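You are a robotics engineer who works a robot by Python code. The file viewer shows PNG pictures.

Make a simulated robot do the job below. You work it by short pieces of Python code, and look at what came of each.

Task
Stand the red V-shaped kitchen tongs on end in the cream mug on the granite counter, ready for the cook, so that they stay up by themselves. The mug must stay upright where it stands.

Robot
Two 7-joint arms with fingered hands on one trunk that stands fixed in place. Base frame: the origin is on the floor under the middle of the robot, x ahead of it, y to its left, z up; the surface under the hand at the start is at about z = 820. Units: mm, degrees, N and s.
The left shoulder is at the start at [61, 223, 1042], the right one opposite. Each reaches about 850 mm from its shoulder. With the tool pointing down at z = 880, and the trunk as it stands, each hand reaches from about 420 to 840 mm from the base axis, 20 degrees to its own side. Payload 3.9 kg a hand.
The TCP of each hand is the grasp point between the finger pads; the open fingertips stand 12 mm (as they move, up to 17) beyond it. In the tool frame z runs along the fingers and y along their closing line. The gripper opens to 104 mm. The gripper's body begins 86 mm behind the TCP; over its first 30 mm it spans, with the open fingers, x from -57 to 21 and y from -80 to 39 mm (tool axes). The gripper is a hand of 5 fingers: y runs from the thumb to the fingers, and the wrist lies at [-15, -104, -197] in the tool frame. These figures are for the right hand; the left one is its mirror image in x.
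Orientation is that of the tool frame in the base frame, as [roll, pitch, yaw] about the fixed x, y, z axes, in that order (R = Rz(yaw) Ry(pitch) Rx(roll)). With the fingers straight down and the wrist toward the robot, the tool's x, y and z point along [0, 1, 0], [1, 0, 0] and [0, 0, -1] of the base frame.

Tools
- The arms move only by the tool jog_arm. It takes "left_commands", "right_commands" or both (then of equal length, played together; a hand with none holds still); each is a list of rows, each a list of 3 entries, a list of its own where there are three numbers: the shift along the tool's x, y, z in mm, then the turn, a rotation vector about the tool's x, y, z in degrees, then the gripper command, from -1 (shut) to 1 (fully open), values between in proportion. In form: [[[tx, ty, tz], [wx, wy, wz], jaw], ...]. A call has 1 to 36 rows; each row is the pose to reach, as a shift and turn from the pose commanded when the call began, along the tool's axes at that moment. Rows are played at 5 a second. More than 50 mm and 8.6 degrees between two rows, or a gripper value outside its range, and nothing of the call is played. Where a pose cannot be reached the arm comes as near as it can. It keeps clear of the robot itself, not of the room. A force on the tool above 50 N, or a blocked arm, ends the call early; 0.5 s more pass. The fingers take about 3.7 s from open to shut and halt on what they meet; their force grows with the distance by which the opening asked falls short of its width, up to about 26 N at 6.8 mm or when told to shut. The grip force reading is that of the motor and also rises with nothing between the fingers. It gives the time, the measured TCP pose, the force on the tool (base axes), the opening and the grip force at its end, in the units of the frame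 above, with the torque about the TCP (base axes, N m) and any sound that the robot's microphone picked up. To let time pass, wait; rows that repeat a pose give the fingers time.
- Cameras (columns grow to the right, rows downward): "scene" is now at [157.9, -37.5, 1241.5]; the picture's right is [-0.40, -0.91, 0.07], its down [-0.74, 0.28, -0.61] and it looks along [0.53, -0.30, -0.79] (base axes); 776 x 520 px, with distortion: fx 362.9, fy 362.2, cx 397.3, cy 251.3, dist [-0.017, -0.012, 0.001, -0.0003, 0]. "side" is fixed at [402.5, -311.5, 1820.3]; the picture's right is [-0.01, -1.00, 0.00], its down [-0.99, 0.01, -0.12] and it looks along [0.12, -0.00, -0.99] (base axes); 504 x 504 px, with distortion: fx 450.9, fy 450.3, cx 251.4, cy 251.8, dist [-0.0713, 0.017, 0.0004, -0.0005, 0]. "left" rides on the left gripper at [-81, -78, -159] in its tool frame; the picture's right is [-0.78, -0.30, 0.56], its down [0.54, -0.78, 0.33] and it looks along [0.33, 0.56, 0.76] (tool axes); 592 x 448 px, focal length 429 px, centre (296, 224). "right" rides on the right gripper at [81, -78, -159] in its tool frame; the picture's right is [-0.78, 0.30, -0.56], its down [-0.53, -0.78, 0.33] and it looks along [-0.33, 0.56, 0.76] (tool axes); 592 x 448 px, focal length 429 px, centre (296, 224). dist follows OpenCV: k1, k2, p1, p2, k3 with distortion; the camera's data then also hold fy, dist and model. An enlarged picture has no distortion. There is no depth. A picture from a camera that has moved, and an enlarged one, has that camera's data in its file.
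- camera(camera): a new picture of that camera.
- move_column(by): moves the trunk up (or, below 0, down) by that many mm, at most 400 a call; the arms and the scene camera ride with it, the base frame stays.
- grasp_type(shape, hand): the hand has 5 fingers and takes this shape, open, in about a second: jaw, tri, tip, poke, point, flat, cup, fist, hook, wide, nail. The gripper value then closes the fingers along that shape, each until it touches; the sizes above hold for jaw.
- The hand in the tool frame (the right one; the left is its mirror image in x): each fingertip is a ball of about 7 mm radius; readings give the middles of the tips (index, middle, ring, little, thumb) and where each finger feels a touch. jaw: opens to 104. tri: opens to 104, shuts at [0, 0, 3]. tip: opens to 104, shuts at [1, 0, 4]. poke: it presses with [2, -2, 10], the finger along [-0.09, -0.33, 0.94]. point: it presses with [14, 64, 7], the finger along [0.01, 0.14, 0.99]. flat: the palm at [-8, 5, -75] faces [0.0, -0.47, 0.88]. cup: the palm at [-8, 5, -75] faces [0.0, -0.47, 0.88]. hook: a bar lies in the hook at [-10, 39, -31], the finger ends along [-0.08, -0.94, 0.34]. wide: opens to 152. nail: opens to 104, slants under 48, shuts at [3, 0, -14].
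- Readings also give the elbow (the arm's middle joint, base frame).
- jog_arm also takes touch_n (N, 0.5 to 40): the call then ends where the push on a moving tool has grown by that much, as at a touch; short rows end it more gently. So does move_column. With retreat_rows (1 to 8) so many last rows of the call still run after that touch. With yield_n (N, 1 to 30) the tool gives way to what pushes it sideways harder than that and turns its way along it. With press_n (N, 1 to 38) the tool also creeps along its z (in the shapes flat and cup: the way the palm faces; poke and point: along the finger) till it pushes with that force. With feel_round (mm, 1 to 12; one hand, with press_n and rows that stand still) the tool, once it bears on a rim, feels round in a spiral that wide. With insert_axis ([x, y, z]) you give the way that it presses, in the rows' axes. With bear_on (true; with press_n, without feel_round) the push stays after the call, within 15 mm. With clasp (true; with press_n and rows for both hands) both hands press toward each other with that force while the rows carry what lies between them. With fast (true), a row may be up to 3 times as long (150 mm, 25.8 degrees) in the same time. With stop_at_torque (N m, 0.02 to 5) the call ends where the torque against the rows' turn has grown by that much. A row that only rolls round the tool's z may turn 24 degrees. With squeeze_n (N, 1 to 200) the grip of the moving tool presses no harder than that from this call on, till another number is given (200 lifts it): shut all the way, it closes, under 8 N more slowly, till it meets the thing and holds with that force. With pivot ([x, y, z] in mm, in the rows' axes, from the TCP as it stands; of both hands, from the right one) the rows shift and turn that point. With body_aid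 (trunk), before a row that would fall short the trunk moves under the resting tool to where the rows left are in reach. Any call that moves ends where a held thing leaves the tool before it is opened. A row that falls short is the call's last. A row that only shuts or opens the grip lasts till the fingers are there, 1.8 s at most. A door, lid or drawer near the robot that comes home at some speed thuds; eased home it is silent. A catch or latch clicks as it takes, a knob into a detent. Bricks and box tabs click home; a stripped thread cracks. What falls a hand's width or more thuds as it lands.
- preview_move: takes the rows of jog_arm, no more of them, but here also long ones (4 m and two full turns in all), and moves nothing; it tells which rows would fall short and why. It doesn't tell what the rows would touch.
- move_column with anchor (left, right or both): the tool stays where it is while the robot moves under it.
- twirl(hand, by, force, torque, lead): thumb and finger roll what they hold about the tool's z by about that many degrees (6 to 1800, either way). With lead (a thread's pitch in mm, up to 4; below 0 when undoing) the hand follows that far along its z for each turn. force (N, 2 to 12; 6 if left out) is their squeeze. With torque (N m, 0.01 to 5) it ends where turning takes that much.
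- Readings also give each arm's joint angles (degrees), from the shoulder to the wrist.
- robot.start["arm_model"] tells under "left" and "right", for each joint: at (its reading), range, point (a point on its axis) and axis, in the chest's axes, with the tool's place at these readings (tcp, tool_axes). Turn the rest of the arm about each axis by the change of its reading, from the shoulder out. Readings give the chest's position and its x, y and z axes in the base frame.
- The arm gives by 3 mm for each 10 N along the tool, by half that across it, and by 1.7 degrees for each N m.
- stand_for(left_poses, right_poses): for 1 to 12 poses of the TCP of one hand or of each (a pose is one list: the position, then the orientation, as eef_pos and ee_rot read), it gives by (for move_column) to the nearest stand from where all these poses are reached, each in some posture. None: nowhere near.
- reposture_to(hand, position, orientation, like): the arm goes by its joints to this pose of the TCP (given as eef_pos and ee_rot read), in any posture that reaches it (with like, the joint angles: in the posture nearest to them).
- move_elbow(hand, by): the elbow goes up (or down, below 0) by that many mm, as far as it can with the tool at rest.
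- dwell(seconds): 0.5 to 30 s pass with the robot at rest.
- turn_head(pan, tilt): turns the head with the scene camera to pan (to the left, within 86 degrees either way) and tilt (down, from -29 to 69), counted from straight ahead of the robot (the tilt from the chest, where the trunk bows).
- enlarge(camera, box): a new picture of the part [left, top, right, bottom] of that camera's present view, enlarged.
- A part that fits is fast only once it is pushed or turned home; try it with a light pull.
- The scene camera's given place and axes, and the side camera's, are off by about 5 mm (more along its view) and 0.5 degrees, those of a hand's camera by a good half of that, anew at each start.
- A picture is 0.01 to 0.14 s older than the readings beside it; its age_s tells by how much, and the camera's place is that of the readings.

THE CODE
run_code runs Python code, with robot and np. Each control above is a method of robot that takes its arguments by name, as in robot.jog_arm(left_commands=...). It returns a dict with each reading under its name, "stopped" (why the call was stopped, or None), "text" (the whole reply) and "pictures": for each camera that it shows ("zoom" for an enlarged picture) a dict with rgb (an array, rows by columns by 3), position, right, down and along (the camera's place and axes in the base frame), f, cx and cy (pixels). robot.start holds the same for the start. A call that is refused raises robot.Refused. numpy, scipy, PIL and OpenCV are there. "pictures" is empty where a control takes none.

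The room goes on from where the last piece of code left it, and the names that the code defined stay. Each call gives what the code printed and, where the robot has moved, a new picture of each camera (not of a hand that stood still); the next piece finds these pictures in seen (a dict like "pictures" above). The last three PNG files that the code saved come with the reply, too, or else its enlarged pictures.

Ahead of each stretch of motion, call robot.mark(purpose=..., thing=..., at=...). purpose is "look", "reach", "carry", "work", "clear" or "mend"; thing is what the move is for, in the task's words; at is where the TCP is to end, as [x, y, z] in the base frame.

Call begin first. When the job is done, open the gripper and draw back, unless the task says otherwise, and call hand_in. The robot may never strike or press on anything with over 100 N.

Request:
begin()

```text
The code runs in /workdir/runs/start0.
clock: 0.0
left_eef_pos: [514.3, -33.5, 1090.2]
left_ee_rot: [-180.0, -0.1, 90.0]
left_wrist_force: [0.8, 0.0, -0.5]
left_moment: [-0.01, 0.0, -0.03]
left_finger_gap: 103.5
left_grip_force: 0.1
left_shape: jaw
left_fingertips: [[-6.7, 57.6, 2.9], [11.1, 59.1, 4.5], [27.6, 60.0, 0.3], [43.0, 57.1, -18.4], [-0.2, -60.3, 2.4]]
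left_joint angles: [123.4, 9.8, -73.6, 85.8, -105.0, 102.5, -107.5]
left_elbow: [359.7, 261.5, 1174.2]
right_eef_pos: [306.2, -386.2, 1068.8]
right_ee_rot: [-179.9, 0.0, 90.0]
right_wrist_force: [0.9, -0.7, 0.0]
right_moment: [-0.01, 0.01, -0.03]
right_finger_gap: 103.7
right_grip_force: 0.0
right_shape: jaw
right_fingertips: [[5.2, 58.5, 2.7], [-10.7, 59.2, 3.4], [-27.3, 58.9, 0.3], [-42.9, 57.8, -18.8], [0.4, -59.4, 2.7]]
right_joint angles: [11.5, 86.4, 58.1, 126.9, 101.5, -109.5, 36.1]
right_elbow: [71.6, -549.4, 1038.6]
trunk travel left (down, up): [-167.0, 224.0]
chest position: [23.0, -0.9, 1049.1]
chest axes: [[0.9837, 0.0006, -0.1798], [-0.0002, 1.0, 0.002], [0.1798, -0.002, 0.9837]]
head pan, tilt: [-24.2, 42.9]
at 0 s; pictures: scene, right, left, side
```

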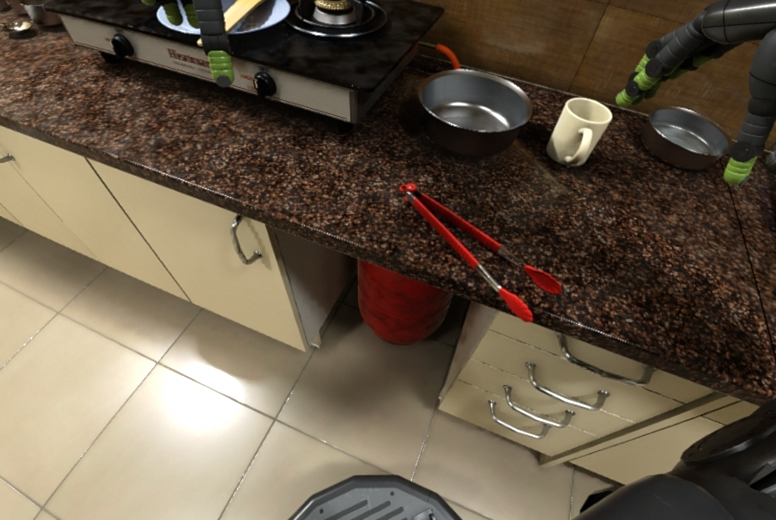

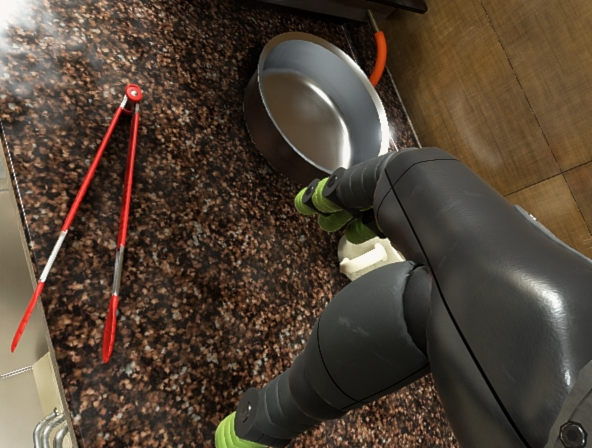

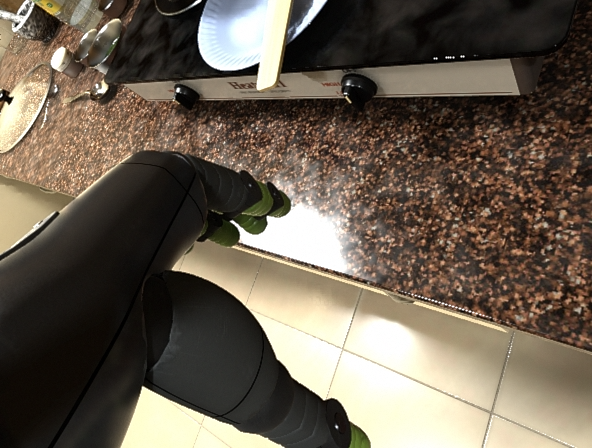

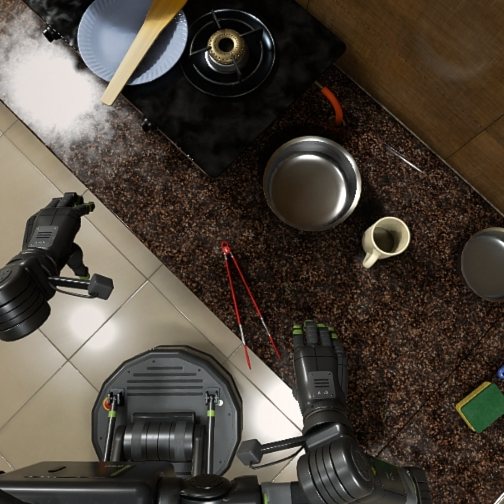

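```python
import numpy as np, cv2
from PIL import Image
print(robot.start.keys())
for k,v in robot.start['pictures'].items():
    print(k, {a:(b if a!='rgb' else b.shape) for a,b in v.items()})
print(robot.start['arm_model'])
Z={}
Z['side_t']=robot.enlarge(camera='side',box=[180,230,330,380])['pictures']['zoom']
Z['scene_t']=robot.enlarge(camera='scene',box=[380,170,590,335])['pictures']['zoom']
Z['right_t']=robot.enlarge(camera='right',box=[0,70,300,380])['pictures']['zoom']
for k,v in Z.items():
    print(k, {a:(b if a!='rgb' else b.shape) for a,b in v.items()})
```

```text
dict_keys(['stopped', 'text', 'clock', 'left_eef_pos', 'left_ee_rot', 'left_wrist_force', 'left_moment', 'left_finger_gap', 'left_grip_force', 'left_shape', 'left_fingertips', 'left_joint angles', 'left_elbow', 'right_eef_pos', 'right_ee_rot', 'right_wrist_force', 'right_moment', 'right_finger_gap', 'right_grip_force', 'right_shape', 'right_fingertips', 'right_joint angles', 'right_elbow', 'trunk travel left (down, up)', 'chest position', 'chest axes', 'head pan, tilt', 'pictures', 'arm_model'])
scene {'position': array([ 157.9,  -37.5, 1241.5]), 'right': array([-0.4032, -0.9123,  0.0719]), 'down': array([-0.7428,  0.2804, -0.608 ]), 'along': array([ 0.5345, -0.2986, -0.7907]), 'f': 362.9, 'cx': 397.3, 'cy': 251.3, 'fy': 362.2, 'dist': array([-0.017 , -0.012 ,  0.001 , -0.0003,  0.    ]), 'model': 'radial', 'age_s': 0.039, 'rgb': (520, 776, 3)}
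right {'position': array([ 229.2, -305.5, 1225.3]), 'right': array([ 0.2983, -0.7761,  0.5557]), 'down': array([-0.7766, -0.5358, -0.3314]), 'along': array([ 0.5549, -0.3327, -0.7625]), 'f': 429.2, 'cx': 296.0, 'cy': 224.0, 'age_s': 0.031, 'rgb': (448, 592, 3)}
left {'position': array([ 436.6, -113.8, 1248.6]), 'right': array([-0.296 , -0.7763, -0.5565]), 'down': array([-0.7787,  0.5335, -0.3301]), 'along': array([ 0.5532,  0.3357, -0.7624]), 'f': 429.2, 'cx': 296.0, 'cy': 224.0, 'age_s': 0.039, 'rgb': (448, 592, 3)}
side {'position': array([ 402.5, -311.5, 1820.3]), 'right': array([-0.0139, -0.9999,  0.    ]), 'down': array([-0.9927,  0.0138, -0.12  ]), 'along': array([ 0.12  , -0.0017, -0.9928]), 'f': 450.9, 'cx': 251.4, 'cy': 251.8, 'fy': 450.3, 'dist': array([-0.0713,  0.017 ,  0.0004, -0.0005,  0.    ]), 'model': 'radial', 'age_s': 0.121, 'rgb': (504, 504, 3)}
{'left': {'at': [123.38, 9.83, -73.57, 85.84, -105.01, 102.53, -107.54], 'range': [[-66.0, 170.0], [-23.0, 147.0], [-147.0, 147.0], [2.0, 144.0], [-164.0, 164.0], [-115.0, 115.0], [-172.0, 172.0]], 'point': [[38.8, 155.6, 0.2], [38.8, 225.2, 0.0], [119.6, 242.0, 53.4], [307.8, 262.5, 184.4], [328.1, 177.3, 230.2], [336.4, -13.8, 305.6], [376.8, -13.9, 268.3]], 'axis': [[-0.0004, -1.0, 0.002], [-0.5511, 0.0019, 0.8344], [-0.8222, -0.1716, -0.5427], [0.5688, -0.2804, -0.7732], [-0.0402, 0.9295, -0.3666], [0.646, 0.3041, 0.7001], [-0.7354, 0.0021, 0.6777]], 'slides': [False, False, False, False, False, False, False], 'tcp': [474.5, -29.4, 130.3], 'tool_axes': [[-0.0004, 1.0, -0.0035], [0.9838, 0.001, 0.1795], [0.1795, -0.0034, -0.9838]]}, 'right': {'at': [11.55, 86.44, 58.13, 126.86, 101.47, -109.5, 36.1], 'range': [[-66.0, 170.0], [-23.0, 147.0], [-147.0, 147.0], [2.0, 144.0], [-164.0, 164.0], [-115.0, 115.0], [-172.0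, 172.0]], 'point': [[38.7, -151.4, 0.8], [38.7, -220.9, 0.9], [39.8, -319.0, -4.9], [49.6, -549.0, 0.4], [80.0, -511.6, 86.6], [135.6, -396.8, 248.0], [176.0, -396.9, 210.7]], 'axis': [[-0.0004, -1.0, 0.002], [-0.9795, 0.0, -0.2013], [0.0121, -0.9982, -0.0588], [-0.9379, -0.0317, 0.3453], [0.27, 0.558, 0.7847], [0.3997, -0.8064, 0.4359], [0.7356, -0.0016, -0.6775]], 'slides': [False, False, False, False, False, False, False], 'tcp': [273.8, -382.3, 72.7], 'tool_axes': [[-0.0007, 1.0, -0.0031], [0.9837, 0.0013, 0.1797], [0.1797, -0.003, -0.9837]]}}
side_t {'position': array([ 402.5, -311.5, 1820.3]), 'right': array([-0.0139, -0.9999,  0.    ]), 'down': array([-0.9927,  0.0138, -0.12  ]), 'along': array([ 0.12  , -0.0017, -0.9928]), 'f': 1502.2, 'cx': 239.6, 'cy': 72.9, 'age_s': 0.121, 'rgb': (504, 504, 3)}
scene_t {'position': array([ 157.9,  -37.5, 1241.5]), 'right': array([-0.4032, -0.9123,  0.0719]), 'down': array([-0.7428,  0.2804, -0.608 ]), 'along': array([ 0.5345, -0.2986, -0.7907]), 'f': 1131.5, 'cx': 111.9, 'cy': 256.3, 'age_s': 0.039, 'rgb': (519, 776, 3)}
right_t {'position': array([ 229.2, -305.5, 1225.3]), 'right': array([ 0.2983, -0.7761,  0.5557]), 'down': array([-0.7766, -0.5358, -0.3314]), 'along': array([ 0.5549, -0.3327, -0.7625]), 'f': 620.3, 'cx': 427.8, 'cy': 222.6, 'age_s': 0.031, 'rgb': (448, 592, 3)}
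at 0 s; pictures: 002_zoom.png, 003_zoom.png, 004_zoom.png
```

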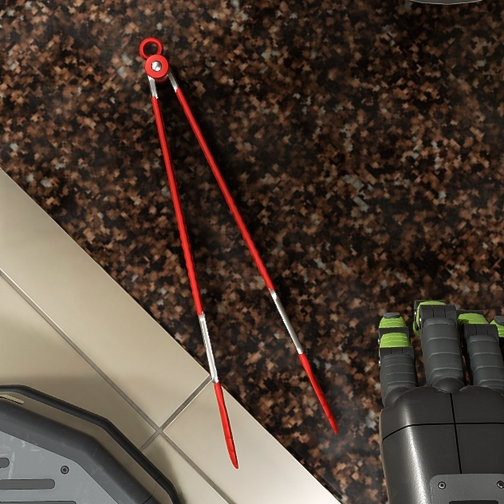

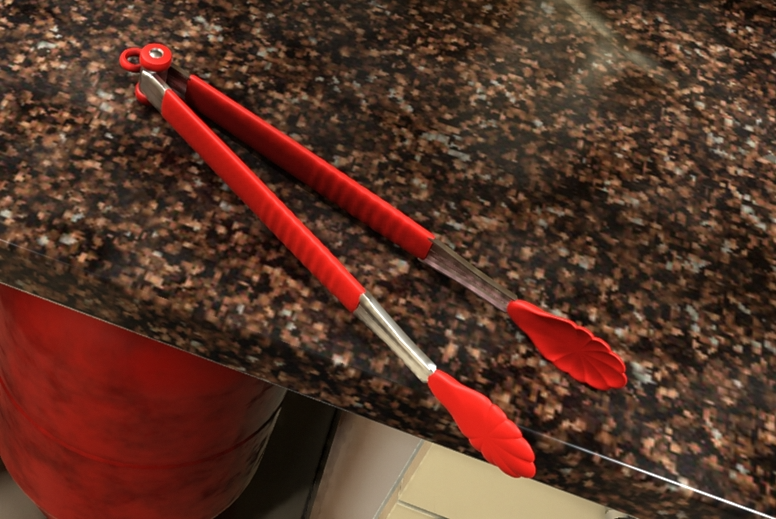

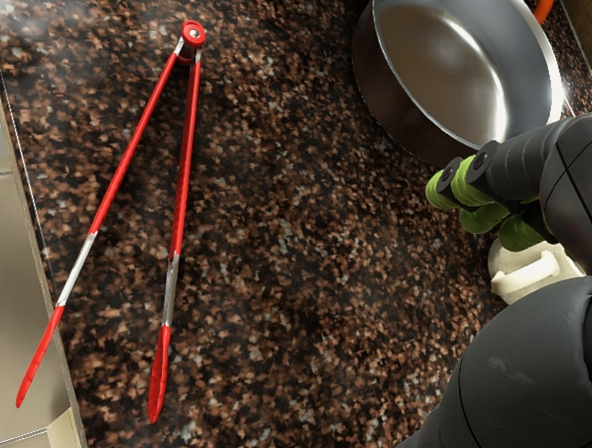

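```python
Z['side_m']=robot.enlarge(camera='side',box=[345,200,429,284])['pictures']['zoom']
Z['scene_m']=robot.enlarge(camera='scene',box=[515,88,645,175])['pictures']['zoom']
Z['scene_h']=robot.enlarge(camera='scene',box=[370,165,500,252])['pictures']['zoom']
def ray(c,u,v):
    if 'dist' in c:
        K=np.array([[c['f'],0,c['cx']],[0,c.get('fy',c['f']),c['cy']],[0,0,1]])
        p=cv2.undistortPoints(np.array([[[u,v]]],float),K,np.array(c['dist']))[0,0]
    else:
        p=[(u-c['cx'])/c['f'],(v-c['cy'])/c['f']]
    d=p[0]*np.array(c['right'])+p[1]*np.array(c['down'])+np.array(c['along'])
    return np.array(c['position'],float), d/np.linalg.norm(d)
def atz(c,u,v,z):
    o,d=ray(c,u,v); return o+d*(z-o[2])/d[2]
def tri(obs):
    A=np.zeros((3,3));b=np.zeros(3);rs=[]
    for c,u,v in obs:
        o,d=ray(c,u,v);M=np.eye(3)-np.outer(d,d);A+=M;b+=M@o;rs.append((o,M))
    p=np.linalg.solve(A,b)
    return p.round(1),[round(float(np.linalg.norm(M@(p-o))),1) for o,M in rs]
def proj(c,P):
    P=np.atleast_2d(P)-np.array(c['position'])
    x=P@np.array(c['right']);y=P@np.array(c['down']);z=P@np.array(c['along'])
    if 'dist' in c:
        K=np.array([[c['f'],0,c['cx']],[0,c.get('fy',c['f']),c['cy']],[0,0,1]])
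        return cv2.projectPoints(np.c_[x,y,z],np.zeros(3),np.zeros(3),K,np.array(c['dist']))[0][:,0]
    return np.c_[c['f']*x/z+c['cx'],c['f']*y/z+c['cy']]
S,C,Rr=Z['side_t'],Z['scene_t'],Z['right_t']
print('hinge top',tri([(S,157,66),(C,156,53),(Rr,194,33)]))
print('left red end top',tri([(S,201,314),(C,364,291),(Rr,92,234)]))
print('right red end top',tri([(S,273,292),(C,435,237),(Rr,176,255)]))
print('left metal end top',tri([(S,216,382),(C,437,370),(Rr,60,306)]))
print('right metal end top',tri([(S,301,354),(C,516,299),(Rr,167,326)]))
print('left tip',tri([(S,237,468),(C,535,471),(Rr,18,407)]))
print('right tip',tri([(S,337,433),(C,627,382),(Rr,152,423)]))
print('ring',tri([(S,151,47),(C,131,58)]))
for k in ['side_m','scene_m','scene_h']:
    print(k, {a:(b if a!='rgb' else b.shape) for a,b in Z[k].items()})
```

```text
hinge top (array([ 523.9, -255.8,  855. ]), [4.0, 4.0, 5.4])
left red end top (array([ 364.8, -282. ,  848.7]), [4.4, 1.9, 4.3])
right red end top (array([ 378.2, -327.5,  850.1]), [5.1, 1.9, 5.3])
left metal end top (array([ 321.4, -291.2,  845.5]), [4.2, 0.3, 4.3])
right metal end top (array([ 338.7, -345.1,  845.8]), [4.8, 1.1, 5.1])
left tip (array([ 268.2, -303.5,  843.1]), [4.5, 0.3, 4.5])
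right tip (array([ 288.2, -366.9,  841.5]), [5.2, 1.2, 6.1])
ring (array([ 540.7, -252.5,  841.7]), [3.3, 3.3])
side_m {'position': array([ 402.5, -311.5, 1820.3]), 'right': array([-0.0139, -0.9999,  0.    ]), 'down': array([-0.9927,  0.0138, -0.12  ]), 'along': array([ 0.12  , -0.0017, -0.9928]), 'f': 2646.1, 'cx': -551.4, 'cy': 310.5, 'age_s': 0.121, 'rgb': (504, 504, 3)}
scene_m {'position': array([ 157.9,  -37.5, 1241.5]), 'right': array([-0.4032, -0.9123,  0.0719]), 'down': array([-0.7428,  0.2804, -0.608 ]), 'along': array([ 0.5345, -0.2986, -0.7907]), 'f': 2087.9, 'cx': -678.6, 'cy': 961.0, 'age_s': 0.039, 'rgb': (519, 776, 3)}
scene_h {'position': array([ 157.9,  -37.5, 1241.5]), 'right': array([-0.4032, -0.9123,  0.0719]), 'down': array([-0.7428,  0.2804, -0.608 ]), 'along': array([ 0.5345, -0.2986, -0.7907]), 'f': 2153.2, 'cx': 163.1, 'cy': 515.0, 'age_s': 0.039, 'rgb': (519, 776, 3)}
at 0 s; pictures: 005_zoom.png, 006_zoom.png, 007_zoom.png
```

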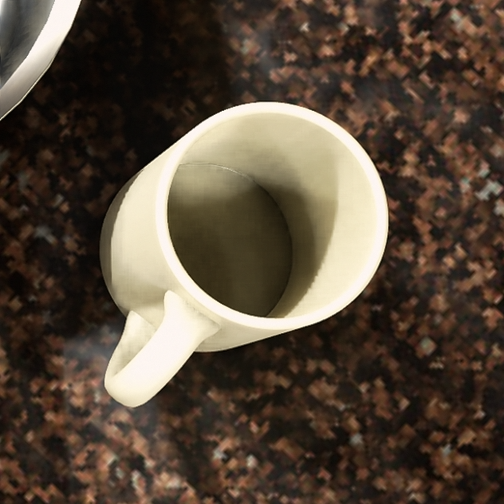

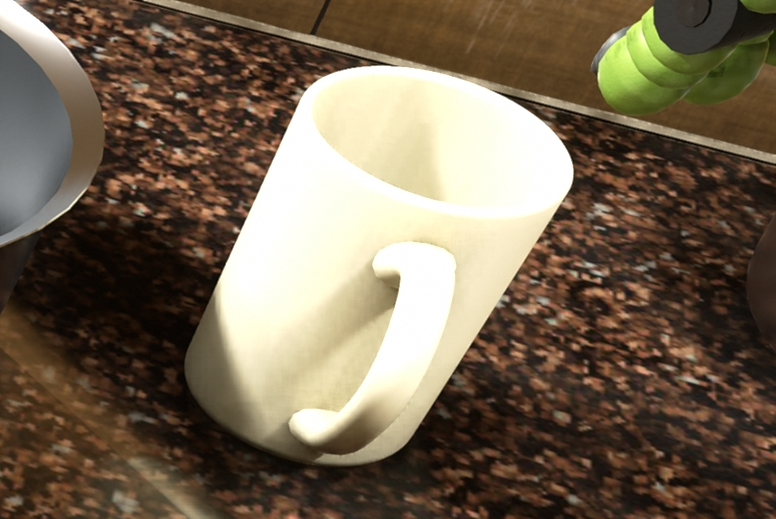

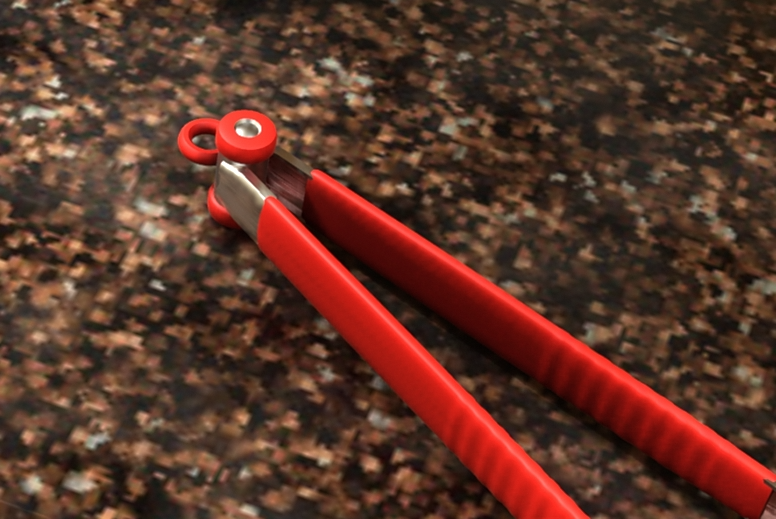

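```python
P0=robot.start['pictures']
Z['side_big']=robot.enlarge(camera='side',box=[160,150,440,430])['pictures']['zoom']
Z['side_l']=robot.enlarge(camera='side',box=[60,100,280,320])['pictures']['zoom']
Z['scene_big']=robot.enlarge(camera='scene',box=[300,80,720,361])['pictures']['zoom']
def rect(c,z,x0=150,x1=900,y0=-800,y1=150,s=1.0):
    xs=np.arange(x1,x0,-s);ys=np.arange(y1,y0,-s)
    X,Y=np.meshgrid(xs,ys,indexing='ij')
    uv=proj(c,np.c_[X.ravel(),Y.ravel(),np.full(X.size,z)]).reshape(X.shape+(2,)).astype(np.float32)
    return cv2.remap(c['rgb'],uv[...,0],uv[...,1],cv2.INTER_CUBIC),xs,ys
ims={}
for k,c in [('side',Z['side_big']),('scene',Z['scene_big']),('right',P0['right']),('left',P0['left'])]:
    ims[k],xs,ys=rect(c,820)
Image.fromarray(np.vstack([np.hstack([ims['side'],ims['scene']]),np.hstack([ims['right'],ims['left']])])).save('rect.png')
```

```text
at 0 s; pictures: rect.png
```

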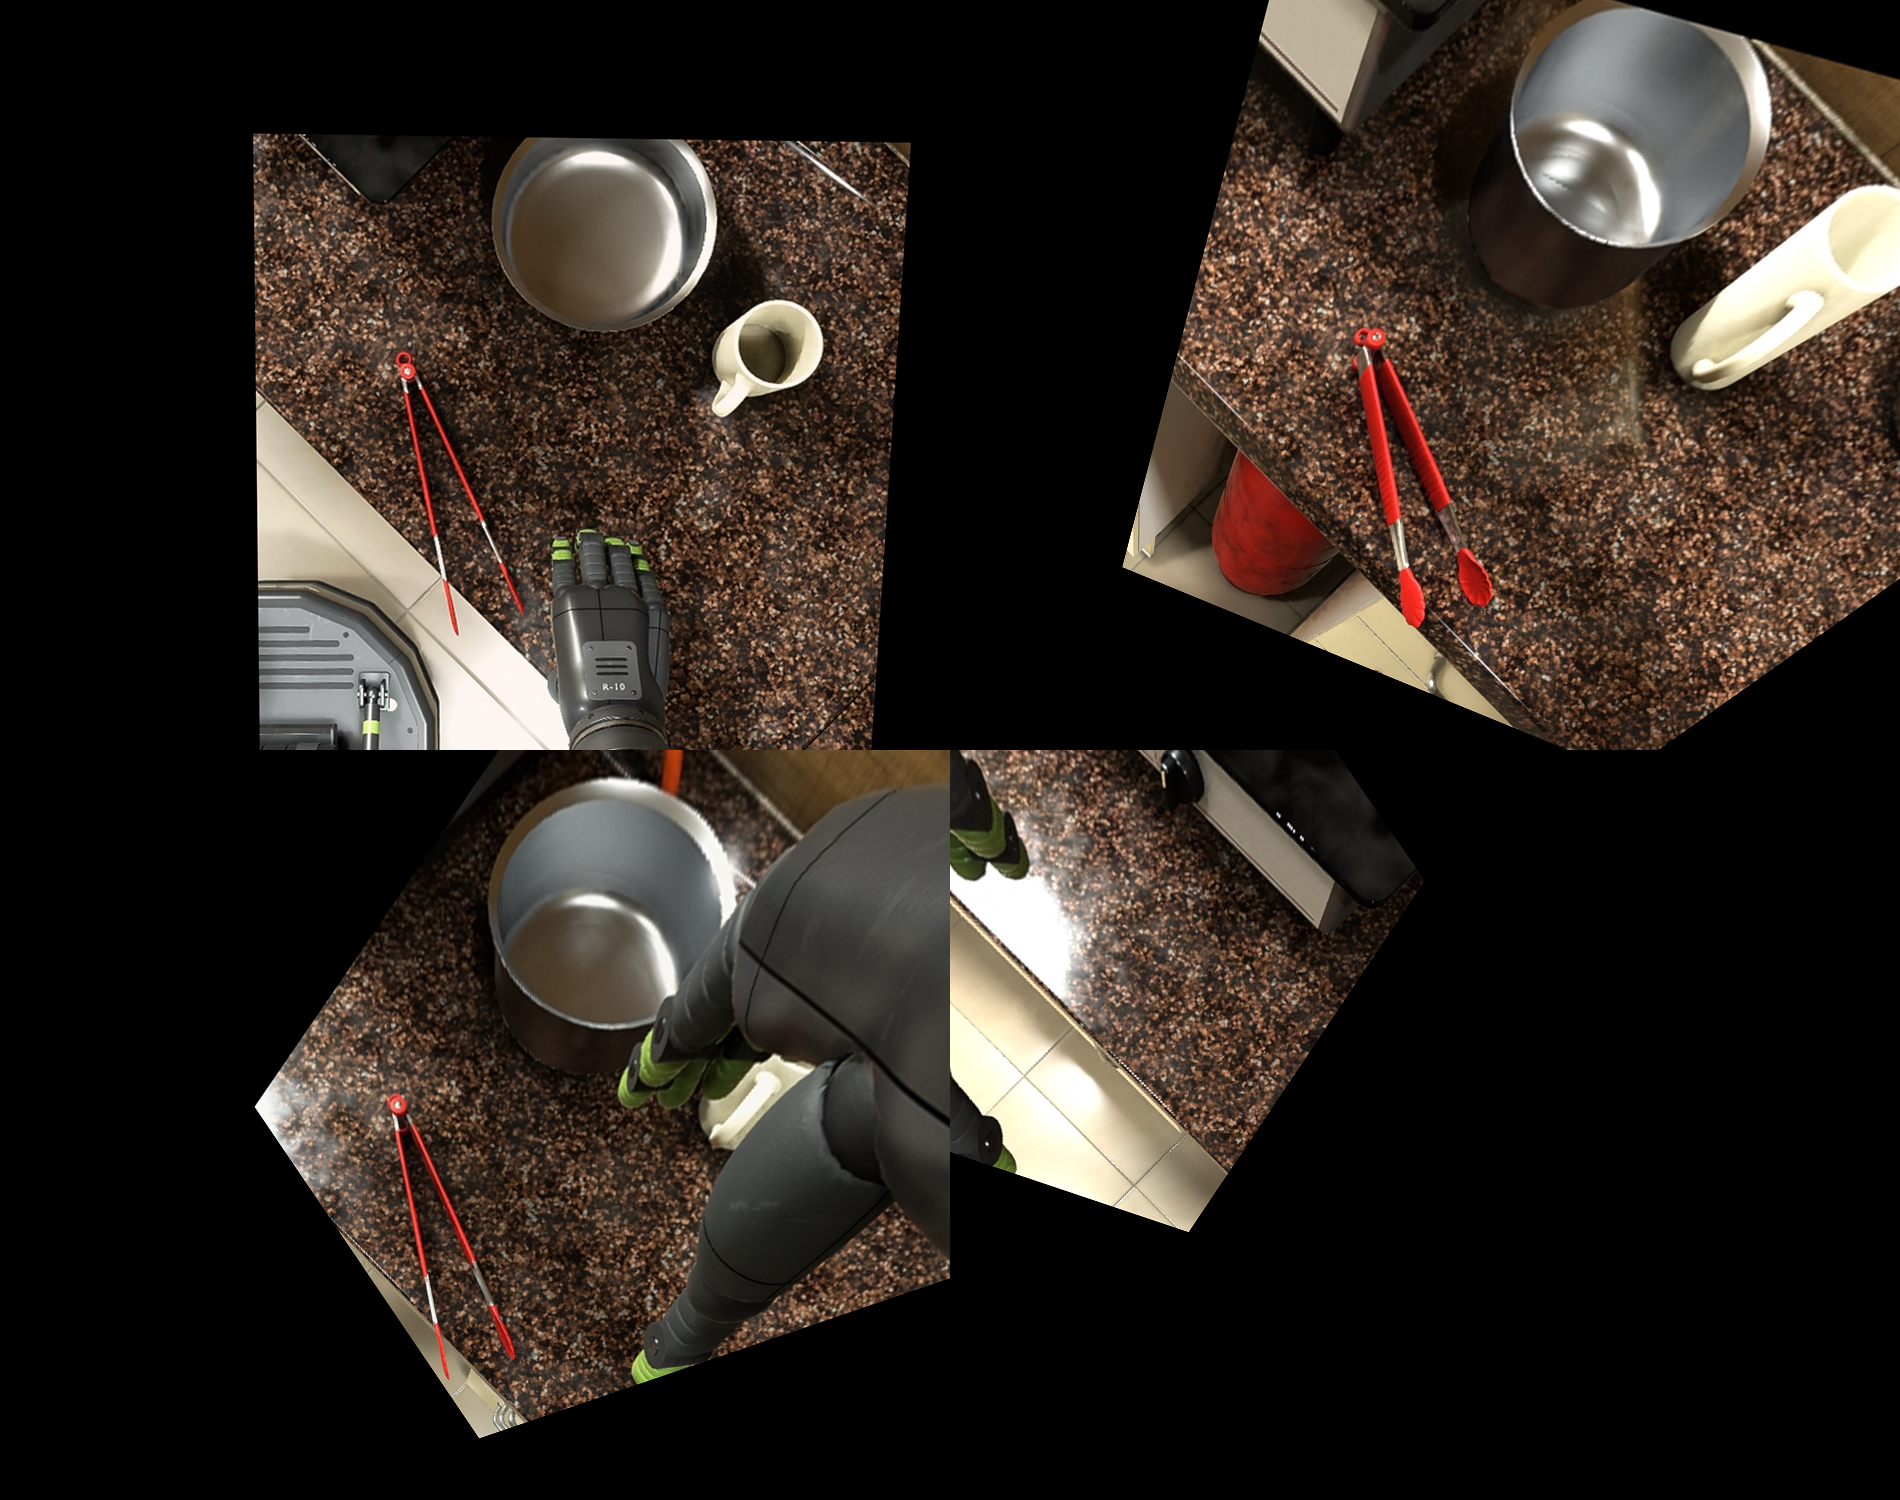

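```python
from scipy.spatial.transform import Rotation as Rot, Slerp
from scipy.optimize import least_squares
def hp(im):
    g=cv2.cvtColor(im,cv2.COLOR_RGB2GRAY).astype(np.float32)
    g=np.log(g+10);return cv2.GaussianBlur(g,(0,0),1.0)-cv2.GaussianBlur(g,(0,0),8)
def matches(ca,cb,z=820,h=20,sr=22,step=30):
    A,xs,ys=rect(ca,z);B,_,_=rect(cb,z);a=hp(A);b=hp(B);out=[]
    for i in range(h+sr,a.shape[0]-h-sr,step):
        for j in range(h+sr,a.shape[1]-h-sr,step):
            pa=A[i-h:i+h+1,j-h:j+h+1].astype(int)
            if (pa.sum(2)==0).mean()>0.02 or (pa.min(2)>170).mean()>0.03 or ((pa[...,0]-pa[...,1])>110).mean()>0.005: continue
            t=a[i-h:i+h+1,j-h:j+h+1]
            if np.median(np.abs(t))<0.1: continue
            r=cv2.matchTemplate(b[i-h-sr:i+h+sr+1,j-h-sr:j+h+sr+1],t,cv2.TM_CCOEFF_NORMED)
            _,m,_,(u,v)=cv2.minMaxLoc(r)
            if m<0.7 or u in(0,2*sr) or v in (0,2*sr): continue
            du=0.5*(r[v,u-1]-r[v,u+1])/(r[v,u-1]-2*m+r[v,u+1]);dv=0.5*(r[v-1,u]-r[v+1,u])/(r[v-1,u]-2*m+r[v+1,u])
            Pa=[xs[i],ys[j],z];Pb=[xs[i]-(v+dv-sr),ys[j]-(u+du-sr),z]
            out.append((proj(ca,Pa)[0],proj(cb,Pb)[0]))
    return out
def nrm(c,uv):
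    o,d=ray(c,*uv);R=np.c_[c['right'],c['down'],c['along']];return np.linalg.solve(R,d)
pairs=[('side',Z['side_big'],'scene',Z['scene_big']),('side',Z['side_big'],'right',P0['right']),('scene',Z['scene_big'],'right',P0['right']),
       ('side',Z['side_l'],'left',P0['left']),('scene',P0['scene'],'left',P0['left']),('right',P0['right'],'left',P0['left'])]
MM=[]
for ka,ca,kb,cb in pairs:
    m=matches(ca,cb);print(ka,kb,len(m))
    if m: MM.append((ka,ca,np.array([nrm(ca,p) for p,q in m]),kb,cb,np.array([nrm(cb,q) for p,q in m])))
names=['side','scene','right','left']
def corr(k,c,x):
    i=names.index(k)*6;R=np.c_[c['right'],c['down'],c['along']]
    R2=R@Rot.from_rotvec(np.radians(x[i+3:i+6])).as_matrix()
    d=dict(c);d['position']=np.array(c['position'])+R@x[i:i+3];d['right'],d['down'],d['along']=R2.T;return d
def hit(k,c,n,x):
    d=corr(k,c,x);D=n@np.c_[d['right'],d['down'],d['along']].T;o=d['position']
    return o+D*((x[24]-o[2])/D[:,2])[:,None]
sig=np.array([3,3,6,.3,.3,.3]*2+[1.8,1.8,3.5,.18,.18,.18]*2)
def res(x):
    r=[x[:24]/sig,[(x[24]-820)/5]]
    for ka,ca,na,kb,cb,nb in MM:
        e=(hit(ka,ca,na,x)-hit(kb,cb,nb,x))[:,:2].ravel()/0.8
        r.append(np.sign(e)*np.sqrt(2*(np.sqrt(1+e*e)-1)))
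    return np.concatenate(r)
x0=np.zeros(25);x0[24]=820
sol=least_squares(res,x0);X=sol.x
print(X[:24].reshape(4,6).round(2),X[24],np.median(np.abs(sol.fun[25:]))*0.8)
print('sd',np.sqrt(np.diag(np.linalg.inv(sol.jac.T@sol.jac))).round(2))
S,C,Rr=corr('side',Z['side_t'],X),corr('scene',Z['scene_t'],X),corr('right',Z['right_t'],X)
print('hinge top',tri([(S,157,66),(C,156,53),(Rr,194,33)]))
print('left red end top',tri([(S,201,314),(C,364,291),(Rr,92,234)]))
print('right red end top',tri([(S,273,292),(C,435,237),(Rr,176,255)]))
print('left metal end top',tri([(S,216,382),(C,437,370),(Rr,60,306)]))
print('right metal end top',tri([(S,301,354),(C,516,299),(Rr,167,326)]))
print('left tip',tri([(S,237,468),(C,535,471),(Rr,18,407)]))
print('right tip',tri([(S,337,433),(C,627,382),(Rr,152,423)]))
print('ring',tri([(S,151,47),(C,131,58)]))
Sm,Cm=corr('side',Z['side_m'],X),corr('scene',Z['scene_m'],X)
sp=[(272,101),(388,216),(272,331),(156,216),(354,135),(353,298)]
cp=[(378,66),(450,76),(520,105),(560,138),(573,172),(552,207),(490,218),(420,207),(350,173),(312,135),(301,103),(325,76)]
def fr(p):
    return [np.linalg.norm(atz(c,u,v,p[2])[:2]-p[:2])-p[3] for c,pts in((Sm,sp),(Cm,cp)) for u,v in pts]
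s2=least_squares(fr,[540,-580,925,38]);print('rim',s2.x.round(1),np.round(s2.fun,1))
print('inner', [np.linalg.norm(atz(Sm,u,v,s2.x[2])[:2]-s2.x[:2]).round(1) for u,v in[(167,216),(272,319),(272,111),(378,216)]])
print('base', [np.linalg.norm(atz(Cm,u,v,X[24]+3)[:2]-s2.x[:2]).round(1) for u,v in[(186,375),(215,420),(280,456),(345,466),(395,452)]])
Sb,Cb=corr('side',P0['side'],X),corr('scene',P0['scene'],X)
sp2=[(263,183),(312,136),(362,183),(312,231)];cp2=[(418,92),(465,68),(532,106),(487,131)]
s3=least_squares(lambda p:[np.linalg.norm(atz(c,u,v,p[2])[:2]-p[:2])-p[3] for c,pts in((Sb,sp2),(Cb,cp2)) for u,v in pts],[650,-430,900,100]);print('pot',s3.x.round(1),s3.fun.round(1))
print('stove corner',tri([(Sb,214,177),(Cb,366,92)]))
```

```text
side scene 160
side right 86
scene right 96
side left 57
scene left 61
right left 4
[[-1.05  1.05  4.82  0.05 -0.42  0.25]
 [-2.46  5.94  9.06 -0.01 -0.03 -0.39]
 [ 1.37 -1.16 -6.58  0.09  0.26 -0.25]
 [ 1.13 -1.46 -0.23  0.08  0.02  0.12]] 820.8582279569038 0.08070215190184962
sd [1.89 2.09 3.58 0.13 0.11 0.11 1.43 1.53 1.93 0.04 0.08 0.09 1.3  1.35
 1.84 0.08 0.08 0.09 1.42 1.34 1.85 0.12 0.11 0.11 2.89]
hinge top (array([ 525.3, -251.1,  850.2]), [0.4, 0.2, 0.3])
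left red end top (array([ 365.7, -277.4,  843.3]), [0.2, 0.3, 0.3])
right red end top (array([ 379.3, -323.3,  844.8]), [0.7, 0.6, 0.2])
left metal end top (array([ 322. , -286.7,  840.2]), [0.5, 0.5, 0.2])
right metal end top (array([ 339.5, -341. ,  840.7]), [0.3, 0.4, 0.2])
left tip (array([ 268.4, -299. ,  838.3]), [0.1, 0.0, 0.2])
right tip (array([ 288.7, -362.9,  836.8]), [0.3, 0.2, 0.3])
ring (array([ 540.2, -246.2,  834.9]), [0.7, 0.7])
rim [ 539.6 -588.8  914.8   40. ] [-0.1 -0.4  0.  -0.2  0.4 -1.   0.   0.4  0.7  0.3 -0.8 -0.   0.5  1.2
  0.  -0.9 -0.1 -0.1]
inner [np.float64(36.1), np.float64(35.9), np.float64(36.4), np.float64(36.2)]
base [np.float64(37.6), np.float64(38.1), np.float64(38.3), np.float64(37.7), np.float64(37.0)]
pot [ 658.1 -434.9  897.9  103.9] [-1.1 -1.9  1.1 -0.6  0.3  2.2 -2.1  2.1]
stove corner (array([ 664.9, -230.3,  931.8]), [2.5, 2.5])
at 0 s; pictures: none, as the robot has not moved
```

```python
am=robot.start['arm_model']['right']
CH=np.array(robot.start['chest position']);CA=np.array(robot.start['chest axes']).T
q0=np.array(am['at']);rng=np.array(am['range'])
def fk(q,dz=0):
    R=np.eye(3);t=np.zeros(3);pts=[]
    for i in range(7):
        p=np.array(am['point'][i]);a=np.array(am['axis'][i]);a=a/np.linalg.norm(a)
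        pts.append(CA@(R@p+t)+CH+[0,0,dz])
        Ri=Rot.from_rotvec(a*np.radians(q[i]-q0[i])).as_matrix()
        t=t+R@(p-Ri@p);R=R@Ri
    return CA@(R@np.array(am['tcp'])+t)+CH+[0,0,dz], CA@R@np.array(am['tool_axes']).T, np.array(pts)
print(fk(q0))
def ik(P,R,qs,dz=0,w=0.02):
    def f(q):
        p,r,_=fk(q,dz)
        u=(q-rng.mean(1))/(rng[:,1]-rng[:,0])*2
        return np.r_[p-P,np.degrees(Rot.from_matrix(r@R.T).as_rotvec())*3,w*(q-qs),0.3*u**4]
    s=least_squares(f,np.clip(qs,rng[:,0]+.1,rng[:,1]-.1),bounds=(rng[:,0],rng[:,1]))
    return s.x,np.linalg.norm(s.fun[:6])
H=np.array([525.3,-251.1,835.5]);U=np.array([0.951,0.308,0]);U/=np.linalg.norm(U)
MUG=np.array([539.6,-588.8,827.])
def Rz(a):return Rot.from_euler('z',a,degrees=True).as_matrix()
def plan(opt,tilt,d,a,lean):
    zt=np.array([0,0,-1.])*np.cos(np.radians(tilt))+U*np.sin(np.radians(tilt))
    yt=np.cross([0,0,-1.],U)*(1 if opt=='B' else -1)
    Rg=np.c_[np.cross(yt,zt),yt,zt];Pg=H-U*d
    h=np.array([np.cos(np.radians(a)),np.sin(np.radians(a)),0]);l=np.radians(lean)
    u2=np.array([0,0,-1.])*np.cos(l)-h*np.sin(l);d2=h*np.cos(l)+np.array([0,0,-1.])*np.sin(l)
    T=np.c_[u2,d2,np.cross(u2,d2)]@np.c_[U,[0,0,-1.],np.cross(U,[0,0,-1.])].T
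    return Pg,Rg,MUG-u2*(d+23.5),T@Rg
Ps,Rs,_=fk(q0)
def track(P1,R1,P2,R2,q,n=10,dz=0):
    sl=Slerp([0,1],Rot.from_matrix([R1,R2]));E=0
    for t in np.linspace(0,1,n+1)[1:]:
        q,e=ik(P1+(P2-P1)*t,sl(t).as_matrix(),q,dz);E=max(E,e)
    return q,E
for opt,As in(('A',[0,30,60]),('B',[-135,-120,-105,-90,-70])):
    Pg,Rg,Pf,Rf=plan(opt,15,125,0,10)
    qg,e=track(Ps,Rs,Pg,Rg,q0);print(opt,'grasp',qg.round(),round(e,1),'elbow',fk(qg)[2][3].round(),'wrist',fk(qg)[2][5].round())
    ql,e=track(Pg,Rg,Pg+[0,0,120],Rg,qg,4)
    for a in As:
        Pg,Rg,Pf,Rf=plan(opt,15,125,a,10)
        q1,e1=track(Pg+[0,0,120],Rg,Pf+[0,0,120],Rf,ql);q2,e2=track(Pf+[0,0,120],Rf,Pf,Rf,q1,4)
        print('  a',a,'turn',round(np.degrees(Rot.from_matrix(Rf@Rg.T).magnitude())),q1.round(),round(e1,1),q2.round(),round(e2,1),'elbow',fk(q2)[2][3].round(),'wrist',fk(q2)[2][5].round(),'cam',(Pf+Rf@[81,-78,-159]).round())
```

```text
(array([ 305.48498, -383.18112, 1070.62115]), array([[-1.44597000e-03,  9.99975490e-01, -9.77700000e-05],
       [ 1.00000578e+00,  1.53082000e-03, -9.24780000e-04],
       [-9.23610000e-04, -9.57700000e-05, -9.99981750e-01]]), array([[  61.24331, -152.27838, 1042.6259 ],
       [  61.27519, -221.77858, 1042.58527],
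       [  61.33404, -319.86632, 1036.48583],
       [  71.97324, -549.87104, 1039.4774 ],
       [ 117.369  , -512.6252 , 1118.88122],
       [ 201.05948, -398.11464, 1267.88312],
       [ 234.09444, -398.1158 , 1223.92699]]))
A grasp [ 36.  63. -12. 112. 106. -92. -78.] 0.0 elbow [ 147. -511.  913.] wrist [ 404. -400. 1030.]
  a 0 turn 166 [ 153.   74. -147.  105.   12.  -71. -172.] 84.2 [ 141.   81. -147.  105.    2.  -62. -172.] 76.6 elbow [ 117. -544. 1069.] wrist [ 395. -461.  980.] cam [ 456. -511. 1114.]
  a 30 turn 171 [  6.  86.  30.  90.  76. -46.  84.] 0.0 [  1.  72.  28.  94.  65. -39.  82.] 0.0 elbow [  64. -537.  949.] wrist [ 349. -578. 1043.] cam [ 428. -563. 1114.]
  a 60 turn 148 [ 70.  77. -21.  62. 111. -67.  31.] 0.0 [ 34.  83. -14.  67. 136. -49.  13.] 0.0 elbow [  97. -547. 1010.] wrist [ 369. -675. 1043.] cam [ 430. -623. 1114.]
B grasp [-40. 130.  40. 140.  65. -89. 164.] 11.9 elbow [ 241. -465. 1171.] wrist [ 312. -210. 1022.]
  a -135 turn 84 [-35. 144.  26.  62.  67. -94.  26.] 0.0 [-46. 140.  28.  69.  63. -93.  40.] 0.0 elbow [ 284. -426. 1171.] wrist [ 569. -411. 1070.] cam [ 592. -426.  967.]
  a -120 turn 89 [-26. 138.  24.  77.  61. -85.  25.] 0.0 [-37. 134.  24.  83.  54. -84.  40.] 0.0 elbow [ 246. -453. 1186.] wrist [ 522. -410. 1070.] cam [ 548. -418.  967.]
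  a -105 turn 95 [-17. 131.  21.  87.  54. -75.  20.] 0.0 [-29. 127.  20.  94.  44. -74.  36.] 0.0 elbow [ 203. -481. 1186.] wrist [ 477. -420. 1070.] cam [ 504. -421.  967.]
  a -90 turn 103 [ -8. 123.  18.  94.  50. -63.  12.] 0.0 [-20. 117.  16. 100.  34. -63.  29.] 0.0 elbow [ 156. -511. 1166.] wrist [ 435. -442. 1070.] cam [ 462. -436.  967.]
  a -70 turn 116 [  5. 111.  12.  97.  54. -47. -10.] 0.0 [ -3. 100.  10. 103.  31. -46.   4.] 0.0 elbow [  95. -544. 1097.] wrist [ 391. -487. 1070.] cam [ 414. -472.  967.]
at 0 s; pictures: none, as the robot has not moved
```

```python
def Rm(e):return Rot.from_euler('xyz',e,degrees=True).as_matrix()
def seg(P1,R1,P2,R2,g1=1,g2=None,mm=40,deg=7.5,n=None):
    if g2 is None:g2=g1
    if n is None:n=int(max(1,np.ceil(np.linalg.norm(P2-P1)/mm),np.ceil(np.degrees(Rot.from_matrix(R2@R1.T).magnitude())/deg)))
    sl=Slerp([0,1],Rot.from_matrix([R1,R2]))
    return [(P1+(P2-P1)*t,sl(t).as_matrix(),g1+(g2-g1)*t) for t in np.linspace(0,1,n+1)[1:]]
def rows(Pc,Rc,path):
    return [[(Rc.T@(P-Pc)).round(2).tolist(),np.degrees(Rot.from_matrix(Rc.T@R).as_rotvec()).round(3).tolist(),float(g)] for P,R,g in path]
Pc=np.array(robot.start['right_eef_pos']);Rc=Rm(robot.start['right_ee_rot'])
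for opt,tilt,d,a in(('A',10,135,50),('B',15,120,-105),('B',5,120,-105)):
    Pg,Rg,Pf,Rf=plan(opt,tilt,d,a,10);up=np.array([0,0,1.])
    path=seg(Pc,Rc,Pg+up*80,Rg,n=4)+seg(Pg+up*80,Rg,Pg+up*7,Rg,n=2)+seg(Pg,Rg,Pg+up*100,Rg,n=2)+seg(Pg+up*100,Rg,Pf+up*120,Rf,n=8)+seg(Pf+up*120,Rf,Pf,Rf,n=3)+seg(Pf,Rf,Pf-Rf[:,2]*80,Rf,n=2)
    r=robot.preview_move(right_commands=rows(Pc,Rc,path));print(opt,tilt,r['text'],list(r.keys()))
for tilt in (0,8,15):
  for dz in (0,100,180):
    Pg,Rg,Pf,Rf=plan('B',tilt,120,0,10)
    qg,e=track(Ps+[0,0,dz],Rs,Pg,Rg,q0,dz=dz);print(tilt,dz,qg.round(),round(e,1),'elbow',fk(qg,dz)[2][3].round())
```

```text
A 10 every row is in reach
right fingertips at the last pose, as now bent (base frame): [[556.0, -658.0, 1016.0], [554.0, -662.0, 1000.0], [548.0, -670.0, 985.0], [532.0, -686.0, 977.0], [465.0, -585.0, 1010.0]] ['stopped', 'text', 'every row is in reach', 'right fingertips at the last pose, as now bent (base frame)', 'pictures']
B 15 every row is in reach
right fingertips at the last pose, as now bent (base frame): [[607.0, -557.0, 996.0], [606.0, -565.0, 1011.0], [605.0, -568.0, 1028.0], [606.0, -557.0, 1050.0], [494.0, -528.0, 1002.0]] ['stopped', 'text', 'every row is in reach', 'right fingertips at the last pose, as now bent (base frame)', 'pictures']
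B 5 every row is in reach
right fingertips at the last pose, as now bent (base frame): [[608.0, -553.0, 983.0], [608.0, -559.0, 1000.0], [608.0, -559.0, 1017.0], [610.0, -545.0, 1036.0], [495.0, -524.0, 989.0]] ['stopped', 'text', 'every row is in reach', 'right fingertips at the last pose, as now bent (base frame)', 'pictures']
0 0 [-42. 137.  43. 130.  80. -91. 150.] 0.0 elbow [ 266. -437. 1183.]
0 100 [-59. 139.  41. 126.  66. -87. 159.] 7.8 elbow [ 307. -427. 1217.]
0 180 [-66. 147.  32. 119.  60. -74. 167.] 12.4 elbow [ 338. -391. 1272.]
8 0 [-41. 133.  42. 135.  72. -90. 157.] 3.7 elbow [ 253. -452. 1176.]
8 100 [-60. 136.  41. 131.  57. -87. 166.] 13.4 elbow [ 296. -442. 1209.]
8 180 [-66. 145.  31. 122.  53. -74. 172.] 18.0 elbow [ 331. -402. 1271.]
15 0 [-41. 130.  40. 140.  65. -89. 163.] 10.5 elbow [ 244. -463. 1170.]
15 100 [-63. 132.  41. 134.  47. -89. 172.] 19.3 elbow [ 286. -455. 1196.]
15 180 [-66. 138.  31. 124.  46. -73. 172.] 24.1 elbow [ 310. -431. 1266.]
at 0 s; pictures: scene, side
```

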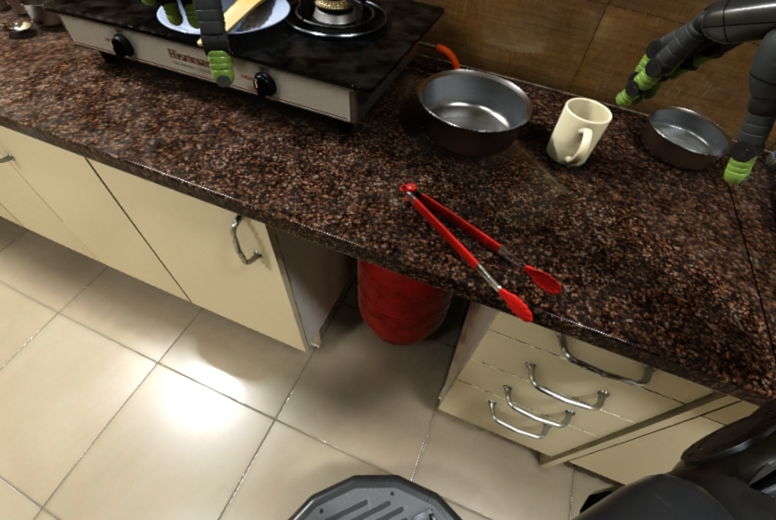

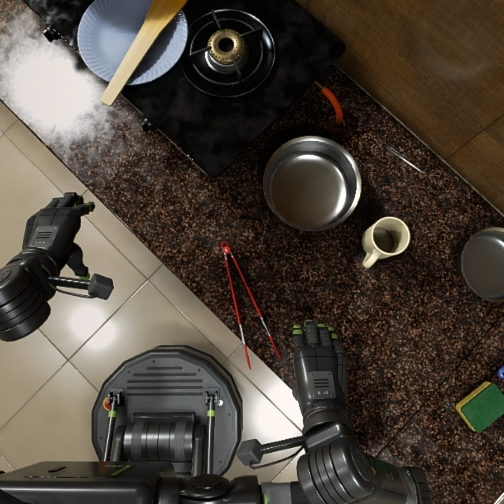

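```python
up=np.array([0,0,1.])
TILT,D=8,122
Pg,Rg,_,_=plan('B',TILT,D,-105,10)
Pg=Pg-Rg[:,2]*7
Ppre=Pg+up*55
def ease(P1,R1,P2,R2,g1,g2,n):
    sl=Slerp([0,1],Rot.from_matrix([R1,R2]));ts=np.linspace(0,1,n+1)[1:];ts=0.5*ts+0.5*(3*ts**2-2*ts**3)
    return [(P1+(P2-P1)*t,sl(min(t,1)).as_matrix(),g1+(g2-g1)*t) for t in ts]
robot.mark(purpose='reach',thing='red V-shaped kitchen tongs',at=Pg.round().tolist())
r=robot.jog_arm(right_commands=rows(Pc,Rc,ease(Pc,Rc,Ppre,Rg,1,0.55,13)))
print(Ppre,Rot.from_matrix(Rg).as_euler('xyz',degrees=True));print(r['text'])
Pc,Rc=Ppre,Rg
```

```text
[ 408.3085224  -288.98998433  897.43187648] [180.          -8.          17.94556305]
clock: 4.0
left_eef_pos: [514.2, -33.5, 1090.4]
left_ee_rot: [-180.0, -0.2, 90.0]
left_wrist_force: [0.2, -0.4, -0.4]
left_moment: [-0.01, -0.03, -0.01]
left_finger_gap: 103.5
left_grip_force: 0.0
left_shape: jaw
left_fingertips: [[-6.7, 57.6, 2.9], [11.1, 59.1, 4.5], [27.6, 60.0, 0.3], [43.0, 57.1, -18.4], [-0.2, -60.3, 2.4]]
left_joint angles: [123.5, 9.7, -73.5, 85.8, -104.9, 102.7, -107.5]
left_elbow: [357.3, 257.7, 1174.9]
right_eef_pos: [406.8, -288.2, 895.8]
right_ee_rot: [-179.6, -8.1, 18.2]
right_wrist_force: [-1.0, -0.1, -0.1]
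right_moment: [-0.03, -0.04, 0.01]
right_finger_gap: 81.3
right_grip_force: 0.0
right_shape: jaw
right_fingertips: [[6.4, 46.6, 3.6], [-10.6, 46.6, 3.5], [-26.9, 48.0, 0.1], [-42.1, 47.5, -15.4], [0.4, -49.9, 2.8]]
right_joint angles: [-28.7, 132.8, 43.2, 135.5, 83.3, -91.5, 150.2]
right_elbow: [222.0, -450.9, 1213.4]
right joints allow a turn about the tool's z of: [40.0, -30.0]
trunk travel left (down, up): [-167.0, 224.0]
chest position: [24.1, -0.9, 1047.7]
chest axes: [[0.9835, 0.0002, -0.1808], [0.0, 1.0, 0.0013], [0.1808, -0.0013, 0.9835]]
head pan, tilt: [-24.2, 42.9]
at 4 s; pictures: scene, right, side
```

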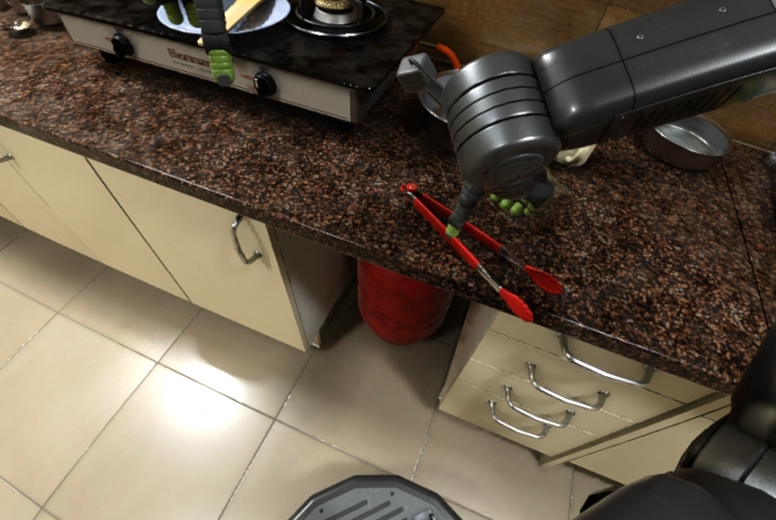

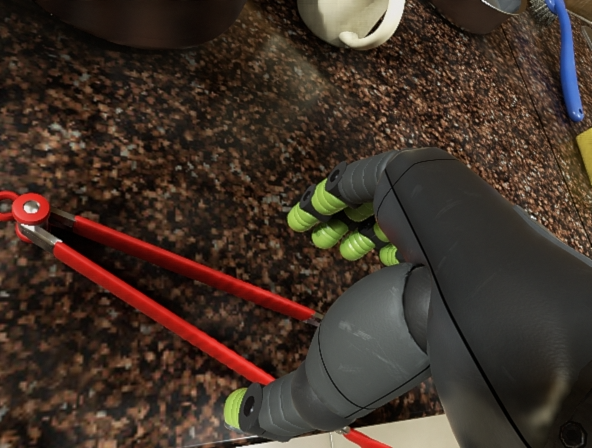

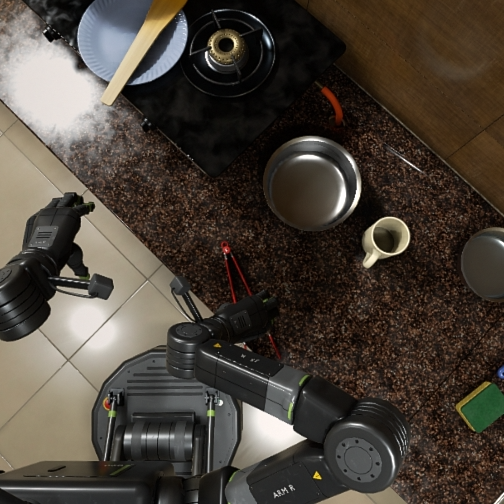

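```python
P1=dict(seen)
for ka,ca,kb,cb in [('side',Z['side_big'],'right',P1['right']),('scene',Z['scene_big'],'right',P1['right']),('right',P0['right'],'right',P1['right'])]:
    m=matches(ca,cb);print(ka,kb,len(m))
    if m: MM.append((ka,ca,np.array([nrm(ca,p) for p,q in m]),kb,cb,np.array([nrm(cb,q) for p,q in m])))
sol=least_squares(res,X);X=sol.x
print(X[:24].reshape(4,6).round(2),X[24],np.median(np.abs(sol.fun[25:]))*0.8)
print('sd',np.sqrt(np.diag(np.linalg.inv(sol.jac.T@sol.jac))).round(2))
S,C,Rr=corr('side',Z['side_t'],X),corr('scene',Z['scene_t'],X),corr('right',Z['right_t'],X)
R1=corr('right',P1['right'],X)
print('hinge top',tri([(S,157,66),(C,156,53),(Rr,194,33),(R1,31,207)]))
print('left red end top',tri([(S,201,314),(C,364,291),(Rr,92,234)]))
print('right red end top',tri([(S,273,292),(C,435,237),(Rr,176,255)]))
print('left tip',tri([(S,237,468),(C,535,471),(Rr,18,407)]))
print('right tip',tri([(S,337,433),(C,627,382),(Rr,152,423)]))
print('ring',tri([(S,151,47),(C,131,58)]))
Sm,Cm=corr('side',Z['side_m'],X),corr('scene',Z['scene_m'],X)
s2=least_squares(fr,[540,-580,925,38]);print('rim',s2.x.round(1))
```

```text
side right 72
scene right 51
right right 45
[[-6.600e-01  2.490e+00  7.870e+00  5.000e-02 -2.800e-01  2.900e-01]
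 [ 6.100e-01  4.150e+00  1.047e+01 -0.000e+00  5.000e-02 -3.500e-01]
 [ 3.060e+00 -4.400e-01 -6.320e+00  1.000e-02  3.500e-01 -2.300e-01]
 [ 3.660e+00 -2.310e+00 -2.050e+00  1.500e-01  1.500e-01  1.200e-01]] 823.856417539723 0.07827630032330413
sd [1.59 1.76 1.75 0.1  0.09 0.1  0.83 0.95 1.41 0.03 0.07 0.08 0.82 0.62
 1.32 0.06 0.05 0.08 1.1  0.98 1.33 0.11 0.1  0.1  1.64]
hinge top (array([ 523.5, -254.1,  852.9]), [0.5, 0.0, 0.3, 0.3])
left red end top (array([ 364.8, -280.1,  846.1]), [0.2, 0.3, 0.3])
right red end top (array([ 378.3, -325.7,  847.6]), [0.8, 0.6, 0.3])
left tip (array([ 268.2, -301.5,  841.2]), [0.1, 0.1, 0.1])
right tip (array([ 288.3, -365. ,  839.7]), [0.3, 0.2, 0.4])
ring (array([ 538.3, -249.4,  837.8]), [0.7, 0.7])
rim [ 537.4 -589.9  917.3   39.8]
at 4 s; pictures: none, as the robot has not moved
```

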